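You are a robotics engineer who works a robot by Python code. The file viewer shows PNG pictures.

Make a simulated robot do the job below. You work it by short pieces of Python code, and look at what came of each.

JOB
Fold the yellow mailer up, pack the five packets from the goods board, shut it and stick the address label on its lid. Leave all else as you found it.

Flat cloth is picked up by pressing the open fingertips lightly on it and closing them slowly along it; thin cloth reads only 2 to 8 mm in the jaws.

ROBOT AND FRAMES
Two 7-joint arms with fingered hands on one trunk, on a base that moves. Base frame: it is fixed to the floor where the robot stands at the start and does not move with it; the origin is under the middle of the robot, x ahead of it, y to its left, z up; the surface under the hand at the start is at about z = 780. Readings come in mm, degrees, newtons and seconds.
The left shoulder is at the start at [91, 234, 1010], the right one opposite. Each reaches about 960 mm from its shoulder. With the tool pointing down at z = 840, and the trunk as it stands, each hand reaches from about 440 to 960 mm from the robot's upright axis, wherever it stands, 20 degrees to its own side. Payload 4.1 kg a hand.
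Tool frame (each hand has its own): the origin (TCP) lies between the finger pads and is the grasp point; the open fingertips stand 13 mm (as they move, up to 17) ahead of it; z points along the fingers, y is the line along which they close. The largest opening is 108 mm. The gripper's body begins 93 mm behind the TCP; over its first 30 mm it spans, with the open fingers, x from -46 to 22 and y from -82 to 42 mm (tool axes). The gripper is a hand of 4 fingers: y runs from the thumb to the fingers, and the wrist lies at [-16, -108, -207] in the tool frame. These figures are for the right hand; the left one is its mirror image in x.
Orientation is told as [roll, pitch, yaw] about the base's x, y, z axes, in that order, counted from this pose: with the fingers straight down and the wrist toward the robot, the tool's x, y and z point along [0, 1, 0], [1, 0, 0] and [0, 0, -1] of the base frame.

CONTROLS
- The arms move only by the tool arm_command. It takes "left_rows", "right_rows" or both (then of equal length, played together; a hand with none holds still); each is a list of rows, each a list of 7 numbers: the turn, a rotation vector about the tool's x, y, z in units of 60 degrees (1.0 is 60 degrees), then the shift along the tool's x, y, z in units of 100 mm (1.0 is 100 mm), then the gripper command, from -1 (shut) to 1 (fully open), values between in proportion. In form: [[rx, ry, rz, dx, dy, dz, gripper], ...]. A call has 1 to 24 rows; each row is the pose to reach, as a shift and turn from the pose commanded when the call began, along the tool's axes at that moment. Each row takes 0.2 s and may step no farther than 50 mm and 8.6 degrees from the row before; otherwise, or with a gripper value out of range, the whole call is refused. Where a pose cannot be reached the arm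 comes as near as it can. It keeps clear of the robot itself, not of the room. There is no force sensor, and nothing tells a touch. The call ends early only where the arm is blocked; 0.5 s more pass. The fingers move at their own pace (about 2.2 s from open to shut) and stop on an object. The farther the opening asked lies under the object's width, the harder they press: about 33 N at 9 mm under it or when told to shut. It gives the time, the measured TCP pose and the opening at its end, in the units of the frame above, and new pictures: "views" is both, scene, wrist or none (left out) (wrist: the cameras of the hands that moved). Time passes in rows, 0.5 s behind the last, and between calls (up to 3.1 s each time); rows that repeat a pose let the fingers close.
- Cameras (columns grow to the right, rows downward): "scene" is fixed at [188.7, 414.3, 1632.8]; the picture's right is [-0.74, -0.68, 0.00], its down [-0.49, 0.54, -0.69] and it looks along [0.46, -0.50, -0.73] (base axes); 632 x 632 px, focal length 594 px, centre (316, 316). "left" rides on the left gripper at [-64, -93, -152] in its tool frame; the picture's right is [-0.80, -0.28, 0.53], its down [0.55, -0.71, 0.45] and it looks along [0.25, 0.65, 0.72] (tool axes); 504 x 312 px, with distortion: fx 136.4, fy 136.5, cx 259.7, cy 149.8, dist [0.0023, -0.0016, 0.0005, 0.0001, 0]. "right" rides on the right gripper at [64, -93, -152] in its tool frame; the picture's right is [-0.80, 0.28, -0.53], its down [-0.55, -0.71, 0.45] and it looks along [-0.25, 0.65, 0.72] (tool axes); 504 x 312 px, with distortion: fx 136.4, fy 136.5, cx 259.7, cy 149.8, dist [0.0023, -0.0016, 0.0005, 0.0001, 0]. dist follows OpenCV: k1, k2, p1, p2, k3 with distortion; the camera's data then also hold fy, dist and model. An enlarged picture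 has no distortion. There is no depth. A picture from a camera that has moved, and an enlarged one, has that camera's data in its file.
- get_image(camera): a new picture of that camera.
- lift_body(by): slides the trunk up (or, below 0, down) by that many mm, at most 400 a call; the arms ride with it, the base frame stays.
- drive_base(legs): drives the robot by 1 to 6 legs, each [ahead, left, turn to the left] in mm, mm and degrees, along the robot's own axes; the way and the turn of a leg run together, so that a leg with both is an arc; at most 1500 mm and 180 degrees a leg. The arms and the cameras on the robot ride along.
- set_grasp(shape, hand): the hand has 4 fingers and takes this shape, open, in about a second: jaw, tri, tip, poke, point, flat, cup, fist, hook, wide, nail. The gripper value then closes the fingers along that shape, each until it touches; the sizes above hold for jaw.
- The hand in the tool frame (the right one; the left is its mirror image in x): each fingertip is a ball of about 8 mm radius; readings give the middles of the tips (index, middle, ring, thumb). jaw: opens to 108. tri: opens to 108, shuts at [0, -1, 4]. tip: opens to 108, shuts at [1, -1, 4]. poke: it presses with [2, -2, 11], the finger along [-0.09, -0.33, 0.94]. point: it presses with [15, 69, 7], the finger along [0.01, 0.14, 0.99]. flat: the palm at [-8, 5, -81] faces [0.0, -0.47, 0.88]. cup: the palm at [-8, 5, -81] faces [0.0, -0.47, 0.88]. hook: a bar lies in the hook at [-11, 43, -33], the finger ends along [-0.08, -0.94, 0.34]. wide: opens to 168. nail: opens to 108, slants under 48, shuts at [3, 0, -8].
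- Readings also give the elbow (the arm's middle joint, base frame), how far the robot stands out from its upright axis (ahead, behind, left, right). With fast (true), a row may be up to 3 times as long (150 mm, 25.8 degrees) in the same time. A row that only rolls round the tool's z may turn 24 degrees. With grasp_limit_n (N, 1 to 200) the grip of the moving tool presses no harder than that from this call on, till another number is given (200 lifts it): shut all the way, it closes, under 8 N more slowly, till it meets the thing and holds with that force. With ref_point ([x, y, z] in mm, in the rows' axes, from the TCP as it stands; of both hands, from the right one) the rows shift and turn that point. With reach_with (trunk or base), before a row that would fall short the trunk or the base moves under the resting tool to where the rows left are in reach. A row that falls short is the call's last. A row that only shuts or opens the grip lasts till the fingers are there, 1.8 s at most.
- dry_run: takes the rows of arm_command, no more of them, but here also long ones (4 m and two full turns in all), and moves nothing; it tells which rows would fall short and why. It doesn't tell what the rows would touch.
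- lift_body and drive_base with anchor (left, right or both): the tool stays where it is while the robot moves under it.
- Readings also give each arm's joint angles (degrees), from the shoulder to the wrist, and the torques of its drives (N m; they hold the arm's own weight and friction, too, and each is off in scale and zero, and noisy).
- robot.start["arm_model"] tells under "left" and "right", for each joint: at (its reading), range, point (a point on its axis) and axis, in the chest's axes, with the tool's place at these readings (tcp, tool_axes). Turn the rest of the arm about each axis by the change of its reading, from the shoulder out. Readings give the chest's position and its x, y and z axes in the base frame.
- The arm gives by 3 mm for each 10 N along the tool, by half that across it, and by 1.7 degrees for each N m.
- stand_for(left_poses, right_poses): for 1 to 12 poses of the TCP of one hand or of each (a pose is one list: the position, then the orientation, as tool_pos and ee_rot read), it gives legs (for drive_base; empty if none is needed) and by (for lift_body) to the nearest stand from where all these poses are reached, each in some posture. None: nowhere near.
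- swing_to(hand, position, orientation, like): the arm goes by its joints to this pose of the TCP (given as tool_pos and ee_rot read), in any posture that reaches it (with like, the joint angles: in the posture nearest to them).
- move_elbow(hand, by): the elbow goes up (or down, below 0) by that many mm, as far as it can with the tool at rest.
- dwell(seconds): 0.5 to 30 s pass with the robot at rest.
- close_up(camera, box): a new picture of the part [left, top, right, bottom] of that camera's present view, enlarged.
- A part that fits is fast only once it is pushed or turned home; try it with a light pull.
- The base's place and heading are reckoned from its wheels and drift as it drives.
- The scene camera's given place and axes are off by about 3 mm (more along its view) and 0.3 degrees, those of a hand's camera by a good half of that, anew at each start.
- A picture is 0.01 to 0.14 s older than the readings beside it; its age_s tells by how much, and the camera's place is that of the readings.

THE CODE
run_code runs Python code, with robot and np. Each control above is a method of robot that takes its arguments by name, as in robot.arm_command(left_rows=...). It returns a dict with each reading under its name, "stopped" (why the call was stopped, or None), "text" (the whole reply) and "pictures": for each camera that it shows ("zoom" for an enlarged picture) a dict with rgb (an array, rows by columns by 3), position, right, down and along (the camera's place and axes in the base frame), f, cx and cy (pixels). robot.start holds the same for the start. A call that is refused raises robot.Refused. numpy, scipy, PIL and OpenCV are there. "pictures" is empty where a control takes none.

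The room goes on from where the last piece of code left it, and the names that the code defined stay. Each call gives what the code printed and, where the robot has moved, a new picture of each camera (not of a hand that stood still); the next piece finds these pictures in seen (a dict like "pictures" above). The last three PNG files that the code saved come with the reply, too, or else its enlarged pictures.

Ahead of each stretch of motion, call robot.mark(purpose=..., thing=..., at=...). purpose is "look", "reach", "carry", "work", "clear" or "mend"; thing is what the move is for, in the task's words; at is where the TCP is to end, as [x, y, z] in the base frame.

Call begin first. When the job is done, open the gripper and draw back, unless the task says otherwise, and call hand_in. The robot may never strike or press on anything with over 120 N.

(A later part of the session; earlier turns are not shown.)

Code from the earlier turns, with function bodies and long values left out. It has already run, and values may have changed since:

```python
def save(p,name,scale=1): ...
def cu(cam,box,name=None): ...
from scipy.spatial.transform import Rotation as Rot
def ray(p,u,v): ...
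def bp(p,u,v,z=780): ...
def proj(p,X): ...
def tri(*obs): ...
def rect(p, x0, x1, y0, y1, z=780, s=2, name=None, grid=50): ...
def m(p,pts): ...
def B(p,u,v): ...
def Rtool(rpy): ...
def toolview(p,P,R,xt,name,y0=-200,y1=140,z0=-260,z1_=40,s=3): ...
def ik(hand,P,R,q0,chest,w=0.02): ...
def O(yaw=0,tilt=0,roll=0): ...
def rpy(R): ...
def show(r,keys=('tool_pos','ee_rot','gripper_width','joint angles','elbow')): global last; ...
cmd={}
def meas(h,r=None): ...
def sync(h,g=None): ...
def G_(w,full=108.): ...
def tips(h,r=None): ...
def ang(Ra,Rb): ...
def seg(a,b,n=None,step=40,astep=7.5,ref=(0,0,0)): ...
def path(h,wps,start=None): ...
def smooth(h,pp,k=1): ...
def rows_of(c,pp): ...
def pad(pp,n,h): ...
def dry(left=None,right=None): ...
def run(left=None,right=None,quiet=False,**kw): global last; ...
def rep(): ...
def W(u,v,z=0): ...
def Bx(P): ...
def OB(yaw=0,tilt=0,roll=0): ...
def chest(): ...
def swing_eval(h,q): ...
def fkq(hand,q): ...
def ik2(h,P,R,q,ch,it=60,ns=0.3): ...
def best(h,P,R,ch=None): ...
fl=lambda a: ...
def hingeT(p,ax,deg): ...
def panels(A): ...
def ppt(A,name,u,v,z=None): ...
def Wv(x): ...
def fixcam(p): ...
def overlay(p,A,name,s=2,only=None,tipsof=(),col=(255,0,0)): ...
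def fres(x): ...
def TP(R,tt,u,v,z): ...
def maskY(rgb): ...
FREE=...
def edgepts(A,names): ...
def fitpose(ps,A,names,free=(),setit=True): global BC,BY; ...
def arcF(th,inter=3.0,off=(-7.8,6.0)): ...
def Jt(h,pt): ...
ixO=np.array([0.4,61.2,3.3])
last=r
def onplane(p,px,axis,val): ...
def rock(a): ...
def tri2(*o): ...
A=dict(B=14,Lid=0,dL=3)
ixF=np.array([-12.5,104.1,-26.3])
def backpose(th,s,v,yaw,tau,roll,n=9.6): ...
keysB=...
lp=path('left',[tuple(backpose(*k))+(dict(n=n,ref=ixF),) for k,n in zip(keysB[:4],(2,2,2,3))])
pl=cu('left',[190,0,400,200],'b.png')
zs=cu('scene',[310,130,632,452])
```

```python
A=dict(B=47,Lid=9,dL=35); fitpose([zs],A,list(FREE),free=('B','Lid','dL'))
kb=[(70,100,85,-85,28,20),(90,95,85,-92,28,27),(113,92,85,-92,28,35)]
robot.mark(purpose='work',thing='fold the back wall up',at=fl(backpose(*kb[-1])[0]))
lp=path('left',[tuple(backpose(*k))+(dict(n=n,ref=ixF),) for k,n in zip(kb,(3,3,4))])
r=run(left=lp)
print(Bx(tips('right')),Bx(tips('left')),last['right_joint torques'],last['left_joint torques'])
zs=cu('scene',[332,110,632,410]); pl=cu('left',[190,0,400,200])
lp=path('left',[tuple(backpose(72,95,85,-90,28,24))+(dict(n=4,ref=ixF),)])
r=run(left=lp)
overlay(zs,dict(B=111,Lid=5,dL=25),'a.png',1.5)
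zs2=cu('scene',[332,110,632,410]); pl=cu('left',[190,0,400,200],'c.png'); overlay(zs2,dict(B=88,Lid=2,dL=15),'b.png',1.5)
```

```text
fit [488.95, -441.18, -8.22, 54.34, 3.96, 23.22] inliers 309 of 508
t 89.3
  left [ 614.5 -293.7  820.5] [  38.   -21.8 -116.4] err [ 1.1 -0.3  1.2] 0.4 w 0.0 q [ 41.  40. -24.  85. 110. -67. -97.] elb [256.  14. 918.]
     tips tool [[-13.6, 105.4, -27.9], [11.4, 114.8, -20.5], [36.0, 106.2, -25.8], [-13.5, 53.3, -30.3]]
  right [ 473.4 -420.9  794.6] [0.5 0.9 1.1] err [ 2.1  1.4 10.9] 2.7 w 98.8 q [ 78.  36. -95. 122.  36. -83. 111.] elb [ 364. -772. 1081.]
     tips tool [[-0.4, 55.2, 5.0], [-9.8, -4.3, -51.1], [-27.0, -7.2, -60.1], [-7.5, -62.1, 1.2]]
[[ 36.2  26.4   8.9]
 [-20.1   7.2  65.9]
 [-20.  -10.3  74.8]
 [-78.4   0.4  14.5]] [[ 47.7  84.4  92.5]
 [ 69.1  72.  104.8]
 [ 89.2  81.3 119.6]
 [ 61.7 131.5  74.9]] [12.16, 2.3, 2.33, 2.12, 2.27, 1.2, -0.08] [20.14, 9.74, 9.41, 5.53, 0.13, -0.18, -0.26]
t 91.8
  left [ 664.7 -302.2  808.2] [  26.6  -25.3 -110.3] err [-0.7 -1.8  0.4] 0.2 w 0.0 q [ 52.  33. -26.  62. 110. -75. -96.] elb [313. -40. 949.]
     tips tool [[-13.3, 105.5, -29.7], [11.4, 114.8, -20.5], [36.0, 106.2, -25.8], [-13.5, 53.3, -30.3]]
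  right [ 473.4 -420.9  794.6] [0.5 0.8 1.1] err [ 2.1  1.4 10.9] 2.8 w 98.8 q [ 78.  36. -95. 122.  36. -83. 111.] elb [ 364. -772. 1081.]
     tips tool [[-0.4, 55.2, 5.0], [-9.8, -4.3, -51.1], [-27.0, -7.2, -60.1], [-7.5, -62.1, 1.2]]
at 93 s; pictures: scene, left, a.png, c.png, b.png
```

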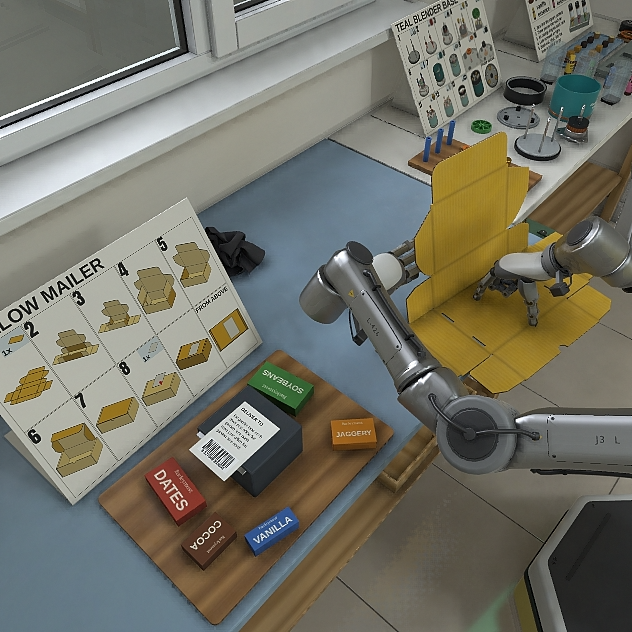

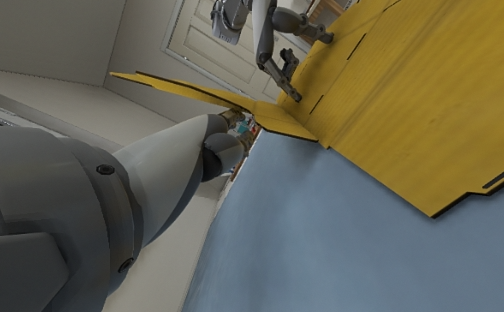

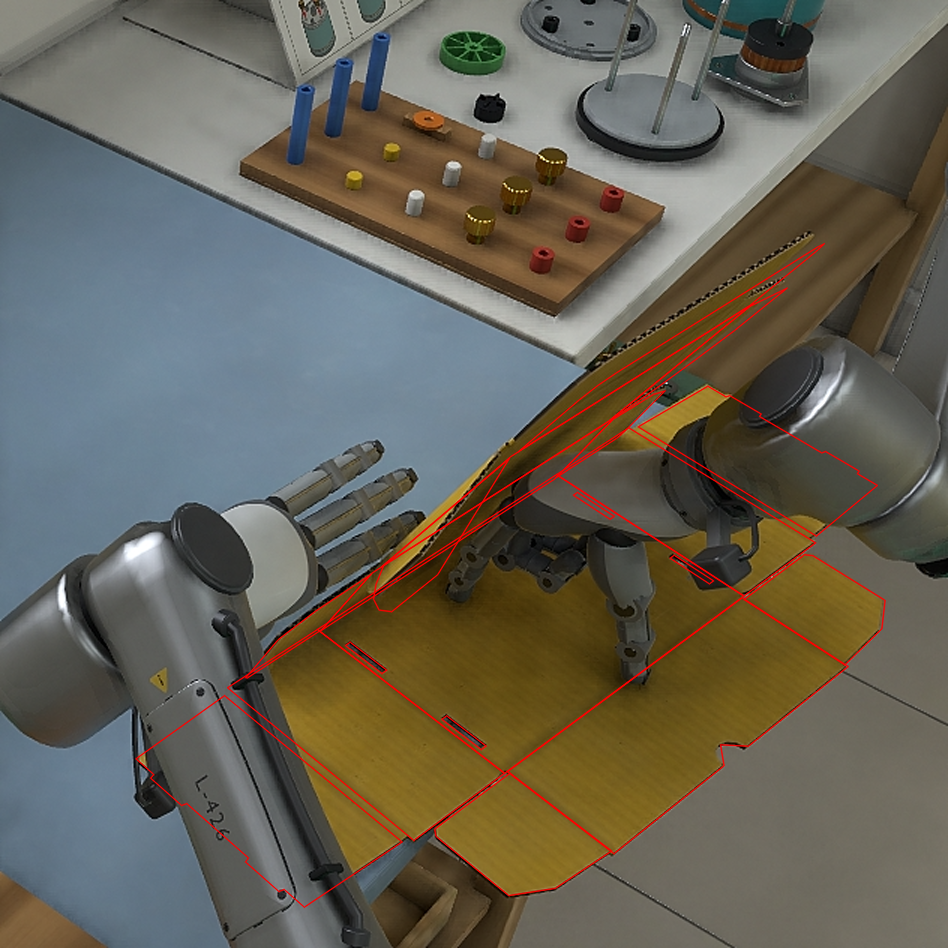

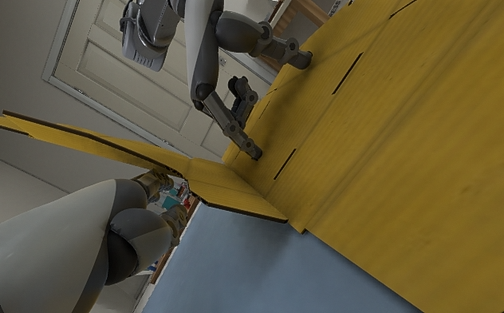

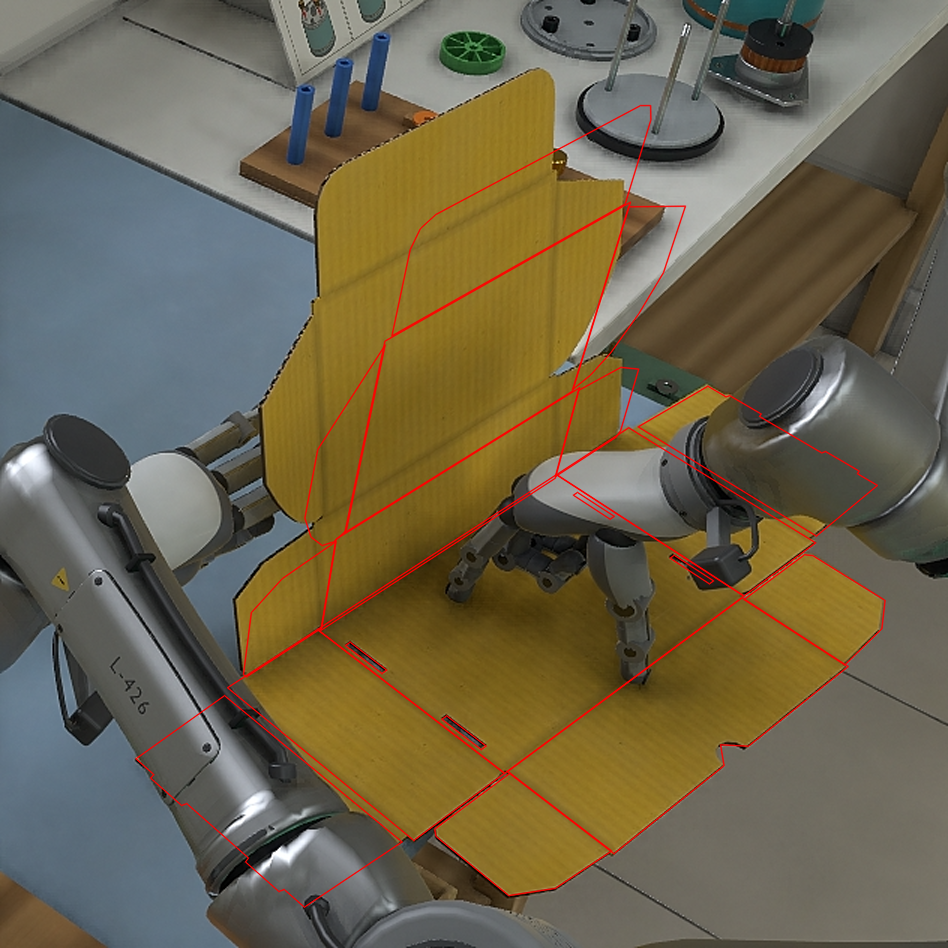

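```python
A=dict(B=75,Lid=2,dL=12); fitpose([zs2],A,list(FREE),free=('B','Lid','dL'))
robot.mark(purpose='look',thing='springback of the back wall',at=fl(backpose(45,105,88,-78,28,14)[0]))
lp=path('left',[tuple(backpose(45,105,88,-78,28,14))+(dict(n=3,ref=ixF),)])
r=run(left=lp)
zs2=cu('scene',[310,110,632,432]); pl=cu('left',[190,0,400,200],'c.png'); 
for b0 in (50,58,66,74):
    AA=dict(B=b0,Lid=0,dL=5); fitpose([zs2],AA,list(FREE),free=('B','Lid','dL'),setit=False)
overlay(zs2,dict(B=65),'b.png',1.5)
```

```text
fit [488.73, -441.55, -8.15, 73.73, 2.33, 17.85] inliers 301 of 508
t 94.0
  left [ 679.8 -299.7  778.4] [ 15.8 -30.  -93.8] err [-0.7 -0.8  0.7] 0.1 w 103.3 q [ 51.  32. -27.  58. 111. -68. -87.] elb [314. -50. 941.]
     tips tool [[-12.6, 103.3, -28.0], [11.4, 114.8, -20.5], [36.0, 106.2, -25.8], [-13.5, 53.3, -30.3]]
  right [ 473.4 -420.9  794.6] [0.4 0.8 1. ] err [ 2.1  1.4 10.9] 2.8 w 98.8 q [ 78.  36. -95. 122.  36. -83. 111.] elb [ 364. -772. 1081.]
     tips tool [[-0.4, 55.2, 5.0], [-9.8, -4.3, -51.1], [-27.0, -7.2, -60.1], [-7.5, -62.1, 1.2]]
fit [488.92, -441.0, -8.15, 50.0, 0.87, 16.77] inliers 302 of 508
fit [488.92, -441.0, -8.15, 50.01, 0.86, 16.77] inliers 302 of 508
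fit [488.86, -440.95, -8.13, 49.87, 1.07, -89.4] inliers 280 of 508
fit [488.73, -440.97, -8.1, 48.71, 36.23, 34.06] inliers 217 of 508
at 94 s; pictures: scene, left, c.png, b.png
```

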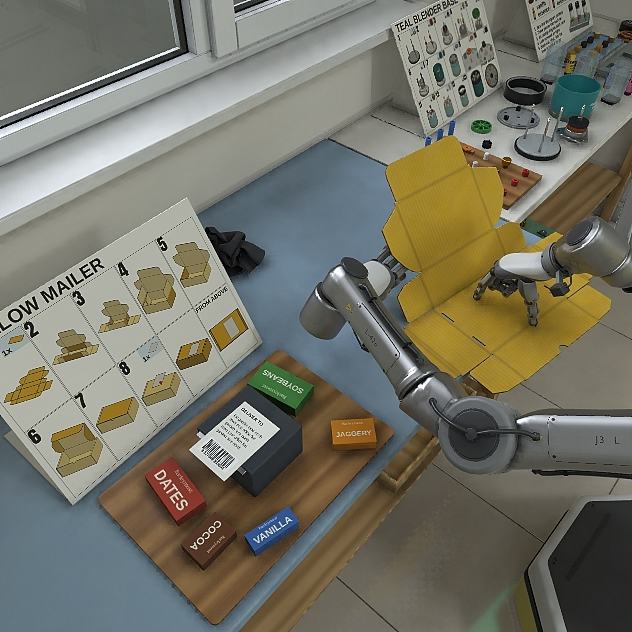

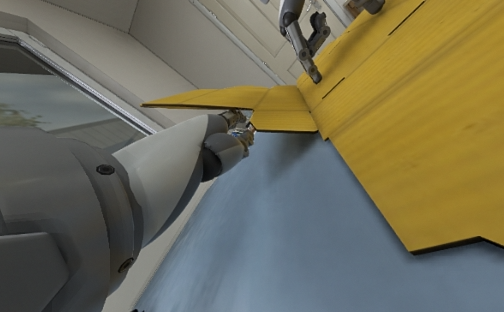

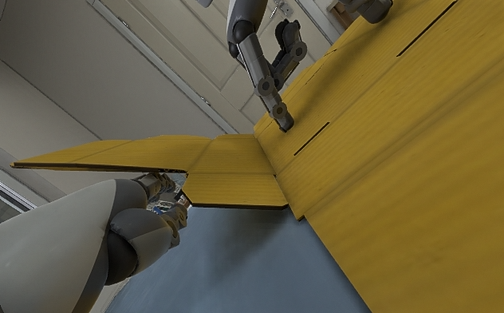

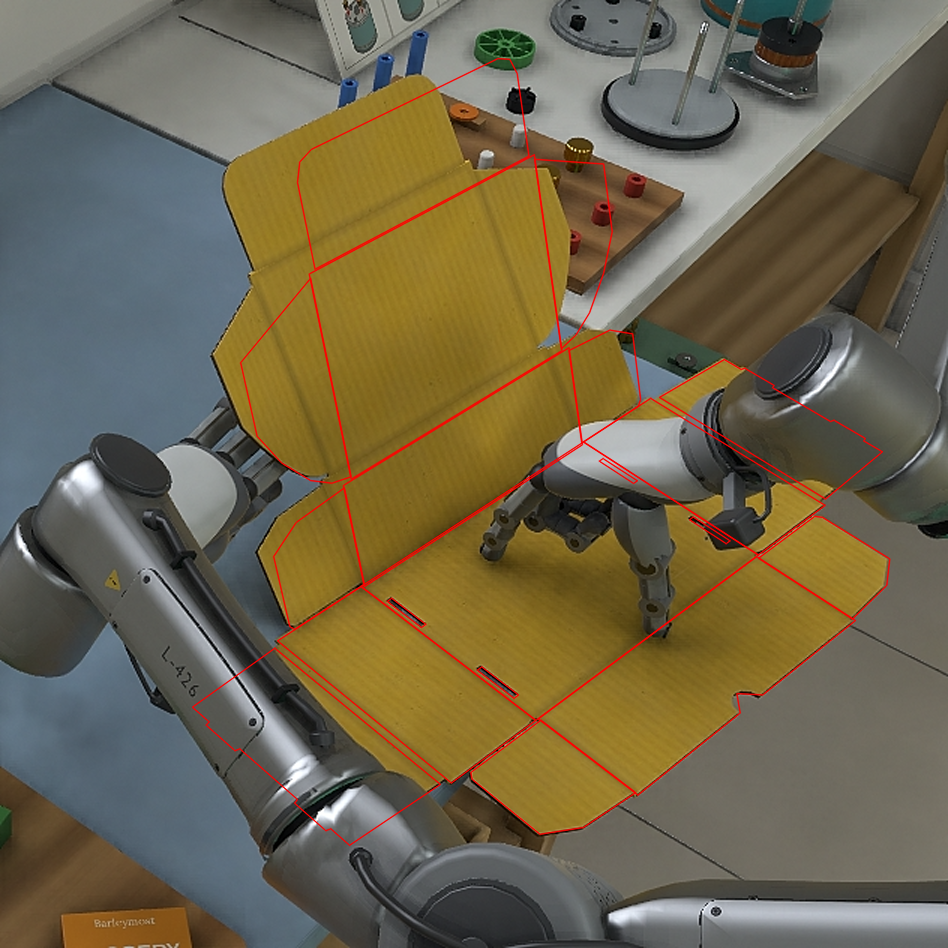

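```python
robot.mark(purpose='clear',thing='lid of the mailer',at=fl(backpose(20,130,205,-62,22,0)[0]))
lp=path('left',[tuple(backpose(27,125,110,-66,24,4))+(dict(n=3,ref=ixF),),tuple(backpose(25,130,205,-62,22,0))+(dict(n=3,ref=ixF),)])
r=run(left=lp)
zs2=cu('scene',[310,130,632,452]); pl=cu('left',[190,0,400,200],'c.png'); 
for b0 in (15,25,35,45):
    AA=dict(B=b0,Lid=0,dL=5); fitpose([zs2],AA,list(FREE),free=('B','Lid','dL'),setit=False)
overlay(zs2,dict(B=40),'b.png',1.5)
```

```text
t 96.5
  left [ 695.4 -183.5  764.1] [  0.3 -22.  -70.3] err [ 0.1 -2.7  0. ] 0.3 w 103.3 q [ 52.  39. -30.  53. 107. -66. -70.] elb [305.  -9. 964.]
     tips tool [[-12.6, 103.3, -28.0], [11.4, 114.8, -20.5], [36.0, 106.2, -25.8], [-13.5, 53.3, -30.3]]
  right [ 473.2 -420.6  794.6] [0.5 0.9 1.1] err [ 1.9  1.7 10.9] 2.7 w 99.5 q [ 78.  36. -95. 122.  36. -83. 111.] elb [ 364. -772. 1081.]
     tips tool [[-0.4, 55.2, 5.0], [-9.8, -4.3, -51.1], [-27.0, -7.2, -60.1], [-7.5, -62.1, 1.2]]
fit [488.81, -440.96, -8.16, 42.7, -51.71, -849.58] inliers 239 of 508
fit [488.8, -440.88, -8.13, 43.47, -0.53, 633.81] inliers 312 of 508
fit [488.79, -440.74, -8.11, 54.04, 110.89, 154.54] inliers 202 of 508
fit [488.85, -440.91, -8.15, 43.49, -0.59, 16.24] inliers 321 of 508
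at 97 s; pictures: scene, left, c.png, b.png
```

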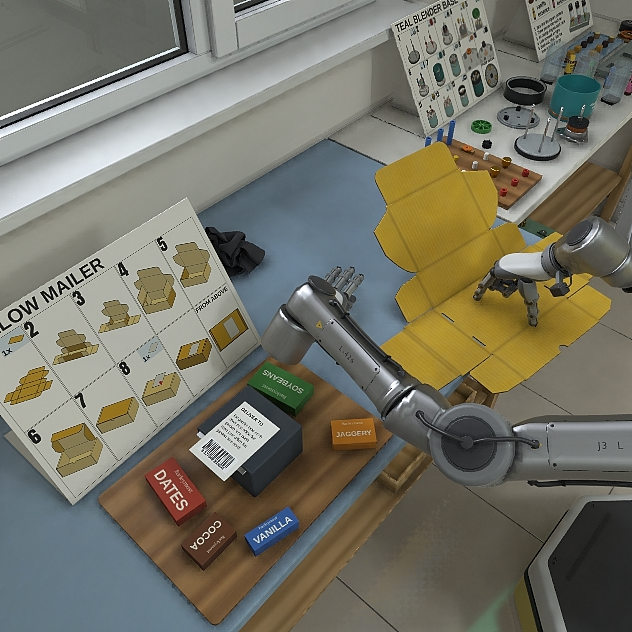

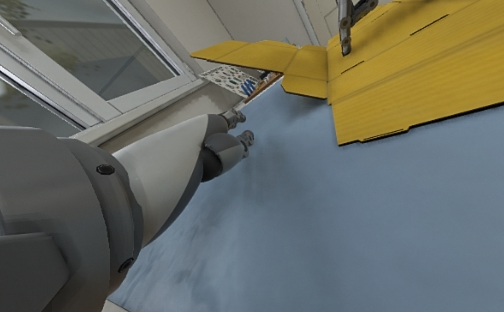

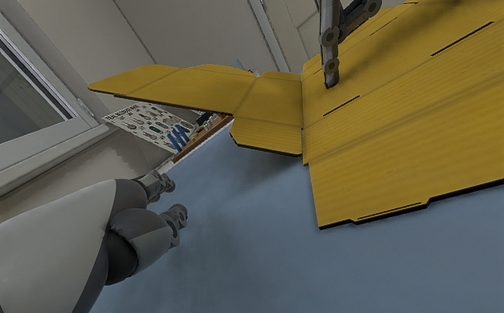

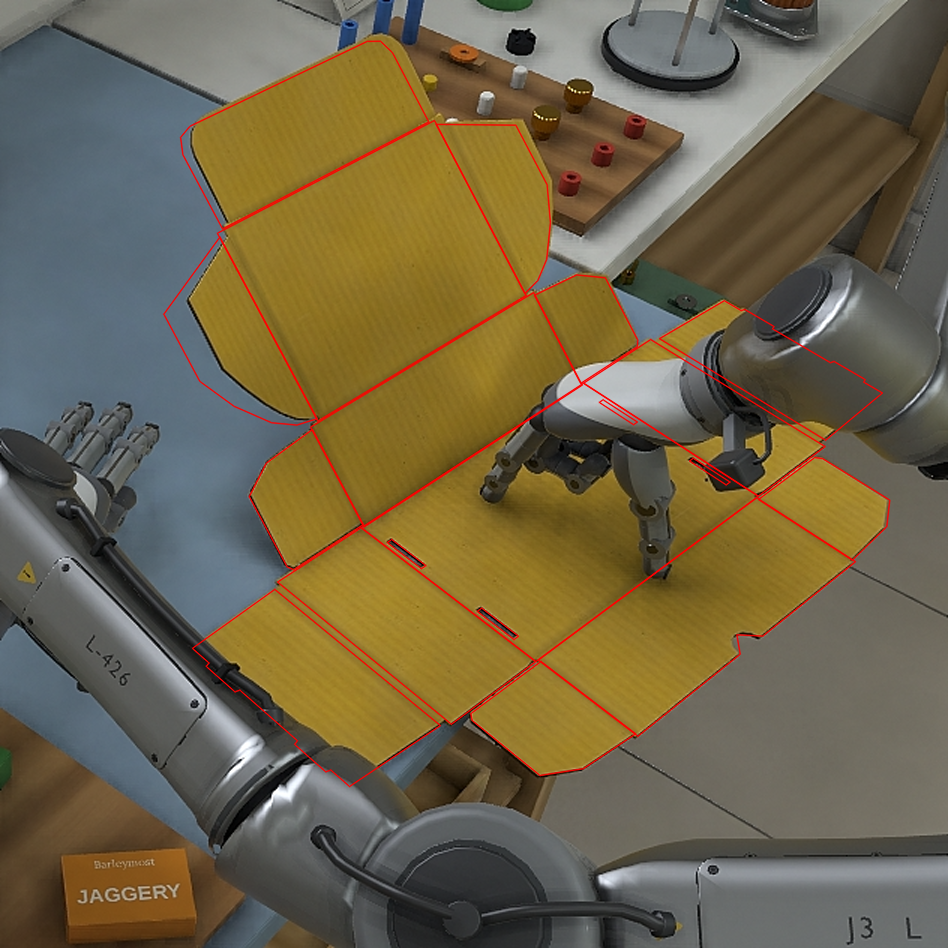

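```python
def fitB(ps,A,free,names=None,setit=True):
    return fitpose(ps,A,names or list(FREE),free=free,setit=setit)
AA=dict(B=110,Lid=2,dL=22); overlay(zs,AA,'a.png',1.5)
A=dict(B=43.5,Lid=-0.5,dL=16.2); BC=np.array([488.85,-440.9,0]); BY=-8.15
rgF=np.array([36,106,-26.])
def frontpose(th,s,v,yaw,tau,roll,n=9.6):
    t=np.radians(th); X=W(-75.3-s*np.cos(t)-n*np.sin(t),v,1.4+s*np.sin(t)-n*np.cos(t))
    ax=W(0,1,0)-W(0,0,0)
    R=Rot.from_rotvec(ax*np.radians(roll)).as_matrix()@OB(yaw,tau)
    return [X-R@rgF,R,1.0]
keysF=[(-25,62,200,-60,28,0),(-25,62,90,-60,28,0),(0,60,90,-60,28,0),(30,58,90,-62,28,0),(60,58,90,-65,24,0),(90,58,90,-68,18,3),(120,58,90,-70,10,7),(145,58,90,-72,3,10),(165,58,90,-72,-2,14)]
for k in keysF:
    P,R,g=frontpose(*k); q,e,mg,pts=best('left',P,R); print(k,q.round(0),round(e),round(mg),'el',pts[3].round(0),'wr',pts[5].round(0),'thumb',Bx(P+R@np.array([-13.5,53,-30])),'mid',Bx(P+R@np.array([11.4,114.8,-20.5])),'cam',(P+R@np.array([-64,-93,-152])).round(0))
RRh=OB(90,0.5); PRh=W(22,-40,14.8)
print(best('right',PRh,RRh))
```

```text
(-25, 62, 200, -60, 28, 0) [ -3.  66. -39. 103. -38.  33.  72.] 0 41 el [ -6. 159. 934.] wr [271.  22. 806.] thumb [-194.6  217.4  -54.9] mid [-143.6  178.7  -34.2] cam [211. -44. 764.]
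(-25, 62, 90, -60, 28, 0) [  4.  61. -50. 111. -54.  19.  88.] 0 33 el [ 30. 138. 903.] wr [255. -87. 806.] thumb [-194.6  107.4  -54.9] mid [-143.6   68.7  -34.2] cam [ 195. -153.  764.]
(0, 60, 90, -60, 28, 0) [  5.  65. -51. 115. -55.  17.  91.] 0 29 el [ 32. 151. 924.] wr [247. -86. 831.] thumb [-202.5  107.4  -29.6] mid [-151.4   68.7   -8.9] cam [ 187. -152.  789.]
(30, 58, 90, -62, 28, 0) [ 11.  69. -54. 118. -49.  16.  90.] 0 26 el [ 55. 162. 955.] wr [261. -82. 861.] thumb [-196.9  109.7    0.7] mid [-147.2   69.3   21.4] cam [ 199. -146.  820.]
(60, 58, 90, -65, 24, 0) [ 29.  76. -71. 121. -38.  13.  87.] 0 23 el [ 112.  171. 1023.] wr [293. -84. 905.] thumb [-178.6  114.4   28.9] mid [-130.6   70.3   45.4] cam [ 227. -142.  861.]
(90, 58, 90, -68, 18, 3) [  61.   79. -101.  122.  -20.   12.   80.] 0 22 el [ 182.  154. 1113.] wr [342. -93. 951.] thumb [-150.7  119.3   50.3] mid [-104.    71.4   57.9] cam [ 269. -143.  907.]
(120, 58, 90, -70, 10, 7) [  85.   74. -121.  116.  -18.   18.   90.] 0 26 el [ 239.  112. 1182.] wr [ 396. -113.  989.] thumb [-119.4  122.8   59.1] mid [-74.8  72.5  55. ] cam [ 317. -153.  946.]
(145, 58, 90, -72, 3, 10) [ 46.  65. -51. 123.  95. -59. -18.] 0 21 el [ 213.  121. 1023.] wr [ 441. -135. 1005.] thumb [-95.6 125.2  54.8] mid [-54.4  73.8  41.2] cam [ 357. -165.  964.]
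(165, 58, 90, -72, -2, 14) [ 53.  62. -57. 118.  98. -65. -17.] 0 26 el [ 244.  101. 1036.] wr [ 473. -154. 1008.] thumb [-81.9 124.9  46.7] mid [-43.3  74.2  25.1] cam [ 385. -179.  972.]
(array([ 56.5,  47. , -59.6, 110. ,  81.3, -57.2, -14.9]), np.float64(1.9662614598661462e-10), np.float64(34.04547915297674), array([[ -15.1, -588.4, 1108.8],
       [   3. , -659.1, 1118.2],
       [  86.1, -730. , 1082.9],
       [ 300.5, -871. ,  999. ],
       [ 365.9, -782.3,  996.2],
       [ 505.4, -594.8, 1000.6],
       [ 510.1, -561.6,  957. ]]))
at 97 s; pictures: a.png
```

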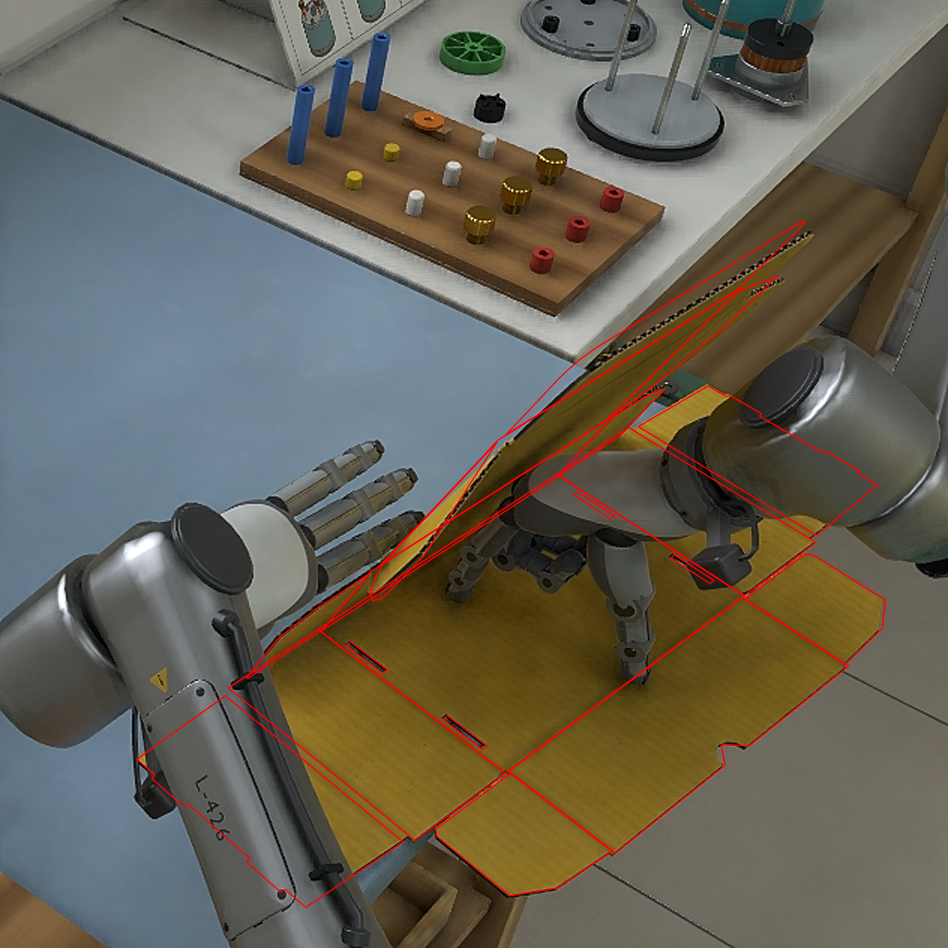

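```python
mdF=np.array([11.4,114.8,-20.5]); RLh=OB(-90,0)
robot.mark(purpose='reach',thing='floor panel of the mailer, to hold it down',at=fl(TP(RLh,mdF,38,78,4)))
lp=smooth('left',path('left',[(TP(OB(-72,12),mdF,110,215,52),OB(-72,12),None,dict(n=3,ref=mdF)),(TP(RLh,mdF,38,170,42),RLh,None,dict(n=3,ref=mdF)),(TP(RLh,mdF,38,80,24),RLh,None,dict(n=3))]))
lp+=path('left',[(TP(RLh,mdF,38,78,2),RLh,None,dict(n=3))],start=lp[-1])
dry(left=lp)
r=run(left=lp); print(Bx(tips('left')),last['left_joint torques'])
tt=np.array([-2.0,-30.5,-8.6]); gN=-0.15
def fpose(th,s,v,tau,n=9.8,yaw=5):
    t=np.radians(th); R=OB(yaw,tau); X=W(-75.3-s*np.cos(t)-n*np.sin(t),v,1.4+s*np.sin(t)-n*np.cos(t)); return [X-R@tt,R,gN]
Rf=OB(5,32)
robot.mark(purpose='reach',thing='underside of the front wall',at=fl(TP(Rf,tt,-166,5,-12)))
rp=path('right',[(cmd['right'][0]+[0,0,26],O(1.4,3),1.0,dict(n=1)),(TP(OB(5,22),tt,-150,5,32),OB(5,22),0.1,dict(n=4)),(TP(Rf,tt,-172,5,12),Rf,gN,dict(n=2)),(TP(Rf,tt,-172,5,-11),Rf,gN,dict(n=2))])
rp=smooth('right',rp)
kf=[(0,64,5,32),(25,63,5,32),(55,61,5,30),(90,58,5,25),(125,58,5,18),(150,58,5,12),(165,58,5,10)]
rp2=path('right',[tuple(fpose(*k))+(dict(n=2,ref=tt),) for k in kf],start=rp[-1])
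dry(right=rp+rp2)
```

```text
every row is in reach
left fingertips at the last pose, as now bent (base frame): [[515.0, -355.0, 788.0], [538.0, -370.0, 782.0], [563.0, -365.0, 787.0], [521.0, -305.0, 791.0]]
t 100.1
  left [ 542.8 -252.5  761.8] [  0.2  -0.8 -98. ] err [0.3 1.3 0.5] 0.8 w 103.3 q [ 49.  47. -45.  93.  97. -74. -54.] elb [278.  34. 973.]
     tips tool [[-12.5, 104.4, -27.5], [11.5, 117.3, -23.6], [36.0, 106.2, -25.8], [-13.5, 53.3, -30.3]]
  right [ 473.  -420.1  794.6] [0.5 0.9 1.1] err [ 1.7  2.2 10.9] 2.7 w 99.6 q [ 78.  36. -95. 122.  36. -83. 111.] elb [ 364. -772. 1081.]
     tips tool [[-0.4, 56.3, 5.0], [-9.8, -4.3, -51.1], [-27.0, -7.2, -60.1], [-7.5, -62.1, 1.2]]
[[ 14.4  90.1  10.9]
 [ 38.4  77.2   7.3]
 [ 62.9  88.4   9.4]
 [ 13.2 141.2  13. ]] [19.36, 8.24, 9.27, 3.78, -0.32, 0.2, -0.32]
right hand would fall short: row 8, 9 (row 8: joint 6, 7 at its end (1 is at the shoulder); short by 12.0 mm and 2.0 degrees; another posture of the arm reaches the last pose; with reach_with the robot looks for a place from which the rows are in reach)
right fingertips at the last pose, as now bent (base frame): [[555.0, -434.0, 808.0], [486.0, -439.0, 852.0], [480.0, -457.0, 861.0], [438.0, -436.0, 791.0]]
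at 100 s; pictures: scene, left
```

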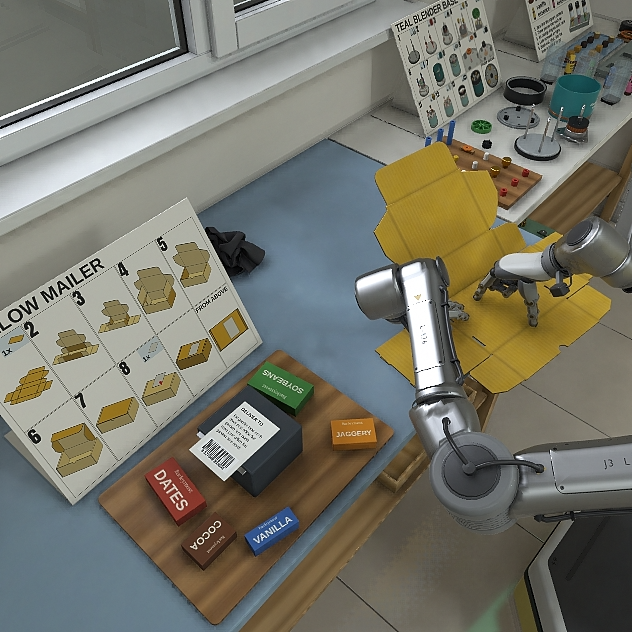

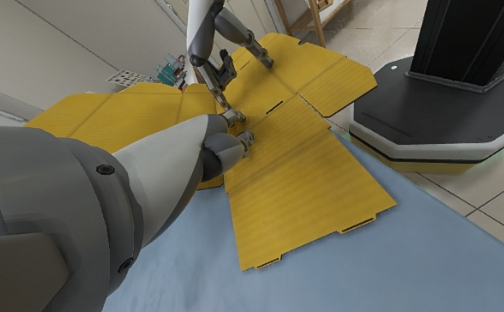

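```python
def mk(yaw,tau,v):
    Rf=OB(yaw,tau); du=0
    rp=path('right',[(cmd['right'][0]+[0,0,26],O(1.4,3),1.0,dict(n=1)),(TP(OB(yaw,20),tt,-150,v,30),OB(yaw,20),0.1,dict(n=4)),(TP(Rf,tt,-172,v,10),Rf,gN,dict(n=2)),(TP(Rf,tt,-172,v,-11),Rf,gN,dict(n=2))])
    rp=smooth('right',rp)
    kf=[(0,65,v,tau),(25,63,v,tau),(55,61,v,tau-3),(90,58,v,22),(125,58,v,16),(150,58,v,12),(165,58,v,10)]
    rp2=path('right',[tuple(fpose(*k,yaw=yaw))+(dict(n=2,ref=tt),) for k in kf],start=rp[-1])
    return rp,rp2
for yaw,tau,v in ((20,29,5),(30,29,5),(30,29,20),(40,29,10)):
    a,b=mk(yaw,tau,v); print(yaw,tau,v); dry(right=a+b)
```

```text
20 29 5
every row is in reach
right fingertips at the last pose, as now bent (base frame): [[553.0, -411.0, 809.0], [487.0, -434.0, 852.0], [487.0, -453.0, 861.0], [440.0, -443.0, 791.0]]
30 29 5
every row is in reach
right fingertips at the last pose, as now bent (base frame): [[548.0, -397.0, 809.0], [488.0, -431.0, 852.0], [490.0, -449.0, 861.0], [443.0, -448.0, 791.0]]
30 29 20
every row is in reach
right fingertips at the last pose, as now bent (base frame): [[550.0, -381.0, 809.0], [490.0, -416.0, 852.0], [492.0, -434.0, 861.0], [445.0, -433.0, 791.0]]
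40 29 10
every row is in reach
right fingertips at the last pose, as now bent (base frame): [[541.0, -379.0, 809.0], [488.0, -423.0, 852.0], [494.0, -440.0, 861.0], [447.0, -447.0, 791.0]]
at 103 s; pictures: scene
```

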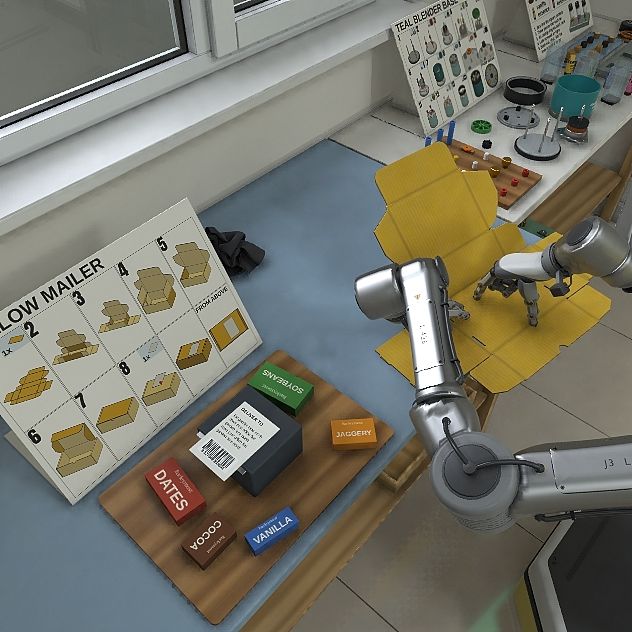

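```python
a,b=mk(22,29,24)
RLh=OB(-90,-5)
lp=path('left',[(TP(RLh,mdF,38,78,-8),RLh,None,dict(n=2,ref=mdF))])
r=run(left=lp,right=a)
print(Bx(tips('right')),Bx(tips('left')),last['left_joint torques'])
tf=Bx(tips('right'))[3]
if abs(tf[0]+172)<6 and tf[2]<-6:
    robot.mark(purpose='work',thing='fold the front wall up',at=fl(b[5][0]))
    r=run(right=b[:6])
    print(Bx(tips('right')),Bx(tips('left')),last['right_joint torques'])
zs=cu('scene',[332,130,632,430]); overlay(zs,dict(A,F=55),'a.png',1.5,tipsof=['right'])
```

```text
t 107.1
  left [ 543.8 -254.   767.2] [  0.7   1.3 -98.2] err [ 1.1 -1.5  5.8] 3.8 w 103.3 q [ 50.  47. -46.  94.  95. -74. -53.] elb [280.  35. 976.]
     tips tool [[-12.5, 104.4, -27.5], [11.9, 116.1, -22.3], [36.0, 106.2, -25.8], [-13.5, 53.3, -30.3]]
  right [ 351.  -381.8  777.8] [ -0.1 -28.9  13.9] err [-0.5  1.6  1.7] 0.1 w 45.0 q [  71.   22. -119.  131.  -11. -109.  124.] elb [ 358. -707.  993.]
     tips tool [[-0.4, 30.2, -6.9], [-9.8, -4.3, -51.1], [-27.1, -7.4, -59.8], [-1.6, -31.6, -8.9]]
[[-123.3   47.3   18.6]
 [-167.6   19.3   40.7]
 [-167.5    0.6   46.8]
 [-173.9   25.5   -9.5]] [[ 15.   87.8  12.4]
 [ 39.4  76.2   7.2]
 [ 63.5  86.   11.2]
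 [ 14.  138.8  16.3]] [12.73, 8.08, 3.85, 0.91, -2.24, -1.25, -0.17]
t 108.8
  left [ 544.7 -255.7  772.3] [  0.7   0.6 -98. ] err [ 2.  -3.2 10.9] 4.5 w 0.0 q [ 50.  47. -45.  94.  96. -75. -52.] elb [280.  33. 977.]
     tips tool [[-12.2, 104.6, -27.2], [13.1, 116.2, -22.4], [36.0, 106.2, -25.8], [-14.4, 55.8, -32.0]]
  right [ 402.6 -389.8  832.5] [  0.3 -26.3  14. ] err [-2.3  1.2  1.3] 0.5 w 47.5 q [  78.   30. -111.  135.   -2. -100.  121.] elb [ 370. -743. 1060.]
     tips tool [[-0.4, 30.2, -6.9], [-9.8, -4.3, -51.1], [-27.1, -7.4, -59.2], [-2.1, -35.8, -8.0]]
[[ -70.2   47.    72.3]
 [-113.3   19.1   96.6]
 [-112.7    0.6  102.4]
 [-124.8   22.9   44. ]] [[ 16.8  86.3  18.5]
 [ 42.2  74.9  13.8]
 [ 65.   84.9  17.6]
 [ 14.4 135.1  23.7]] [21.87, 5.92, 9.94, 2.25, -2.67, -1.14, 0.29]
at 109 s; pictures: scene, right, left, a.png
```

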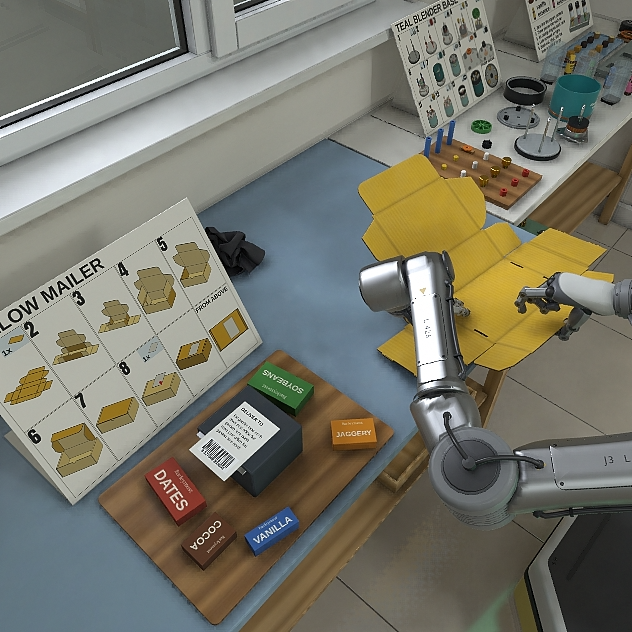

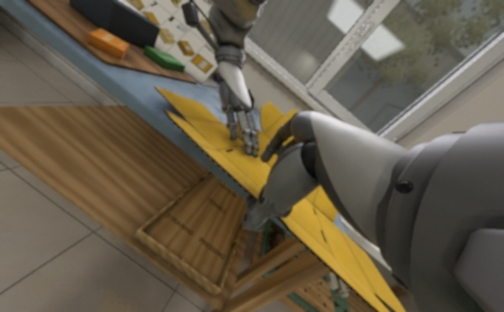

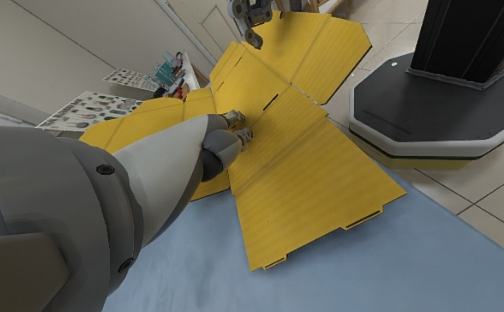

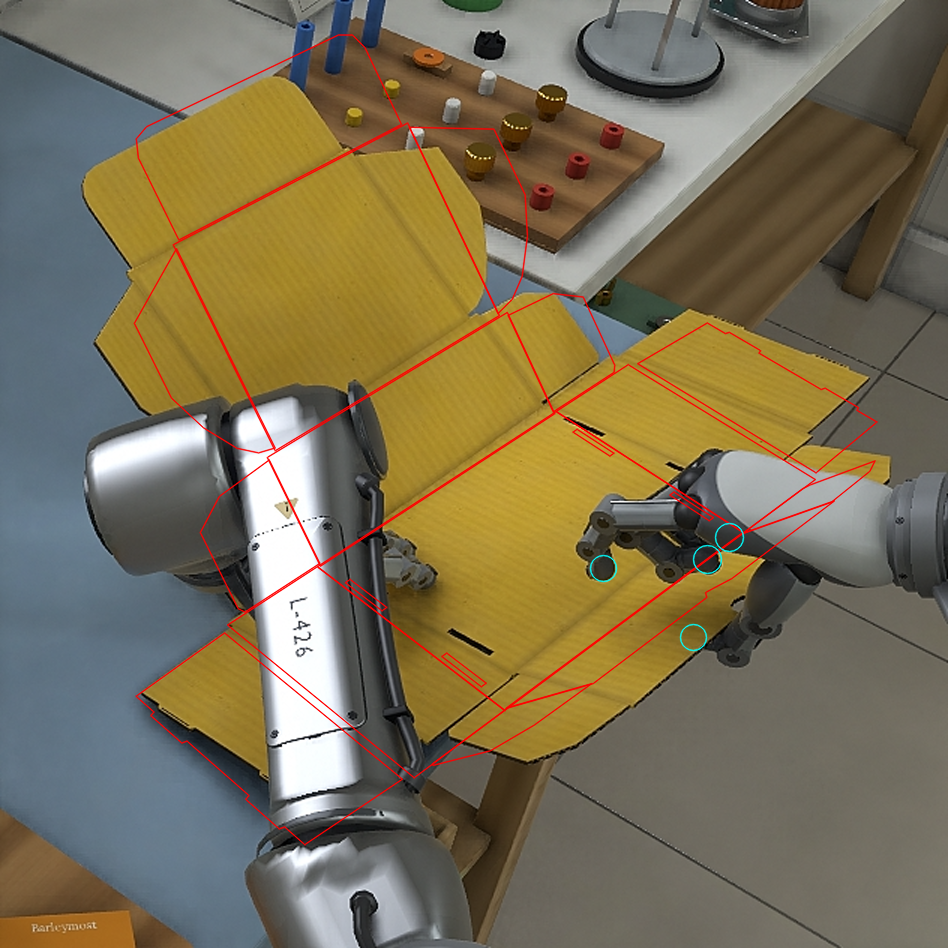

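```python
robot.mark(purpose='mend',thing='hold the floor panel near the front crease',at=fl(TP(RLh,mdF,-8,78,-7)))
lp=path('left',[(TP(RLh,mdF,-8,78,-6),RLh,None,dict(n=5,ref=mdF))])
r=run(left=lp)
print(Bx(tips('right')),Bx(tips('left')),last['left_joint torques'],last['right_joint torques'])
zs=cu('scene',[332,130,632,430]); A['F']=50; fitB([zs],A,('F','B')); overlay(zs,A,'a.png',1.5,tipsof=['right'])
cu('left',[220,0,420,150],'b.png')
```

```text
t 110.5
  left [ 502.9 -247.6  772.6] [  1.1   1.8 -95.9] err [ 5.7 -1.6  9.2] 4.0 w 103.9 q [ 46.  52. -45. 106.  92. -72. -45.] elb [251.  63. 972.]
     tips tool [[-13.8, 102.6, -26.2], [19.1, 113.0, -19.6], [35.5, 105.4, -26.2], [-13.6, 50.7, -27.4]]
  right [ 403.5 -390.3  831.7] [  0.3 -26.2  13.8] err [-1.4  0.7  0.5] 0.3 w 44.3 q [  78.   30. -111.  135.   -2. -100.  121.] elb [ 370. -742. 1058.]
     tips tool [[-0.4, 30.2, -6.9], [-9.8, -4.3, -51.1], [-27.1, -7.4, -59.2], [-1.0, -29.9, -8.9]]
[[ -69.2   46.6   71.4]
 [-112.4   18.8   95.8]
 [-111.8    0.3  101.6]
 [-119.8   25.5   46.7]] [[-23.7  89.5  15.5]
 [  9.7  80.6   9.2]
 [ 25.6  88.6  16.4]
 [-25.6 141.3  18.3]] [8.38, 7.1, 0.66, 4.07, 0.1, -3.9, -0.73] [21.5, 6.75, 9.15, 2.56, -2.24, -1.11, 0.15]
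fit [477.47, -438.89, -4.36, 63.52, 38.88] inliers 275 of 508
at 111 s; pictures: scene, left, a.png, b.png
```

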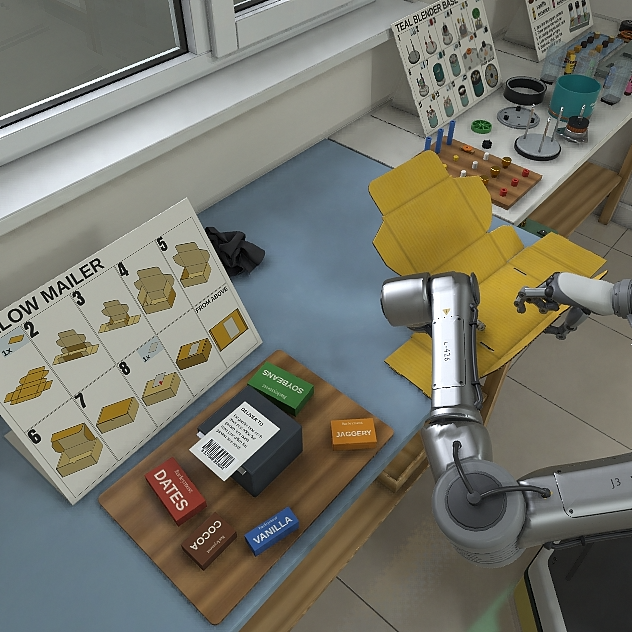

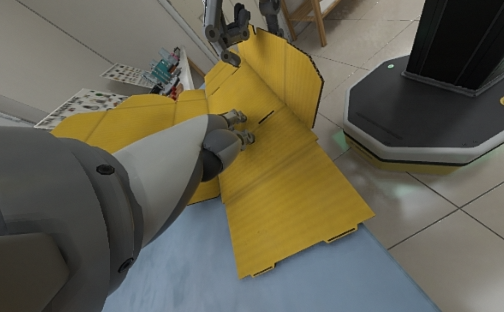

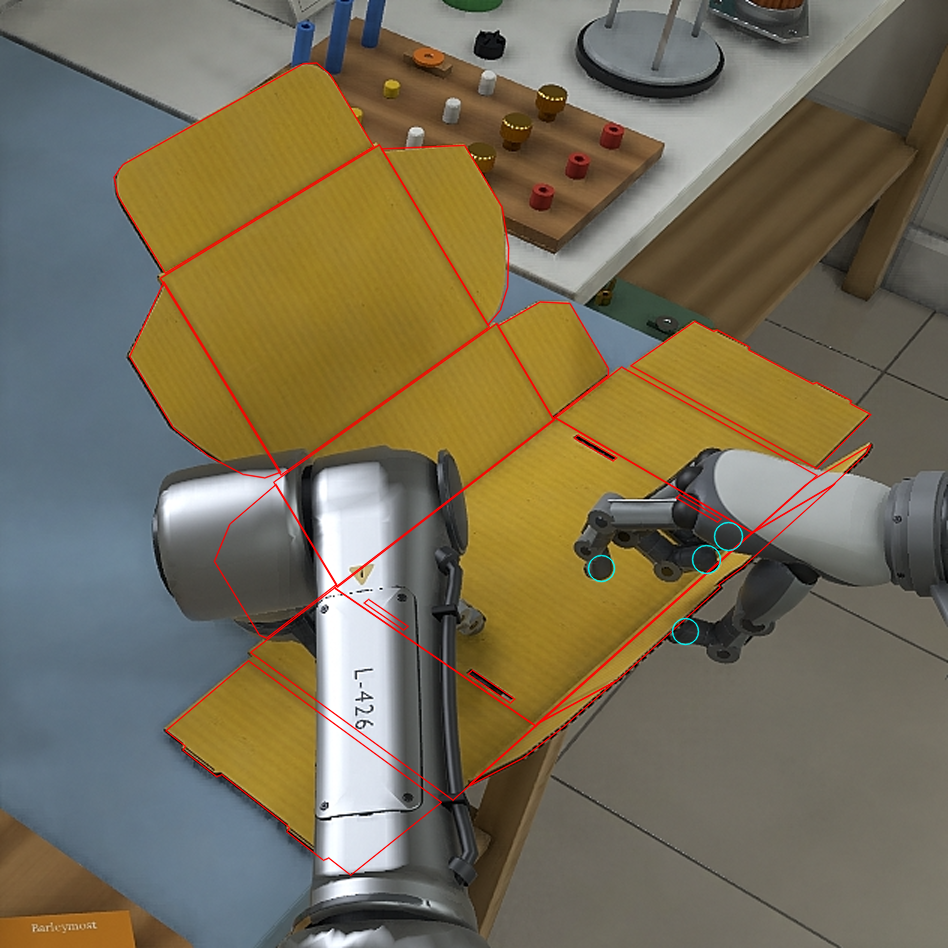

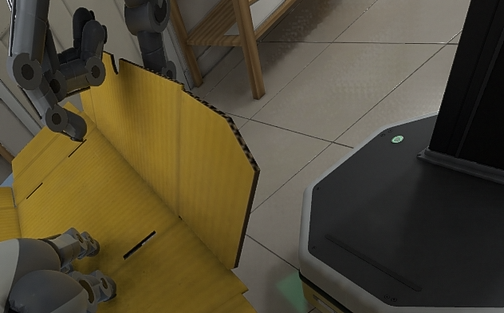

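```python
print(Bx(tips('right')),Bx(tips('left')))
robot.mark(purpose='work',thing='overbend the front wall',at=fl(fpose(160,58,22,10,yaw=18)[0]))
RLh=O(-96,-4)
lp=path('left',[(TP(RLh,mdF,52,80,-3),RLh,None,dict(n=6,ref=mdF))])
kf=[(85,58,22,23),(108,58,22,19),(125,58,22,16)]
rp=path('right',[tuple(fpose(*k,yaw=18))+(dict(n=2,ref=tt),) for k in kf])
r=run(left=lp,right=rp)
zs=cu('scene',[332,130,632,430]); A['F']=112; BC=BC+[8,0,0]; fitB([zs],A,('F','B')); overlay(zs,A,'a.png',1.5,tipsof=['right','left'])
print(Bx(tips('right')),Bx(tips('left')),last['left_joint torques'],last['right_joint torques'])
cu('left',[220,0,420,150],'b.png')
```

```text
[[ -54.5   49.9   71.4]
 [ -99.4   25.    95.8]
 [-100.     6.6  101.6]
 [-106.4   32.2   46.7]] [[ -6.3  89.7  15.5]
 [ 26.5  78.6   9.2]
 [ 42.9  85.6  16.4]
 [ -4.7 141.5  18.3]]
t 112.3
  left [ 535.4 -248.1  771.4] [  0.3   1.  -96.2] err [-0.8 -1.5  7. ] 3.0 w 103.9 q [ 49.  49. -45.  97.  95. -74. -50.] elb [274.  44. 972.]
     tips tool [[-13.3, 103.5, -24.9], [3.1, 112.1, -19.2], [35.5, 105.4, -26.2], [-14.1, 54.4, -30.1]]
  right [ 458.9 -402.3  835.3] [  0.3 -16.   13.6] err [-0.7  1.4  0.8] 0.3 w 44.7 q [  83.   37. -105.  130.   14.  -83.  116.] elb [ 367. -777. 1108.]
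     tips tool [[-0.4, 30.2, -6.9], [-9.8, -4.3, -51.1], [-27.1, -7.4, -59.2], [-0.9, -28.9, -10.4]]
fit [505.8, -441.19, 4.73, 102.22, 38.52] inliers 267 of 508
[[-16.7  46.4  70.5]
 [-60.   29.9 103.4]
 [-62.4  11.9 110.2]
 [-73.7  37.   57.5]] [[ 12.5  90.5  14.6]
 [ 27.   79.    8.9]
 [ 60.1  79.4  16.1]
 [ 21.  138.8  20.7]] [14.99, 7.89, 5.11, 1.52, -2.02, -0.76, -0.21] [20.72, 6.77, 9.14, 1.44, -1.86, -0.46, 0.23]
at 112 s; pictures: scene, right, left, a.png, b.png
```

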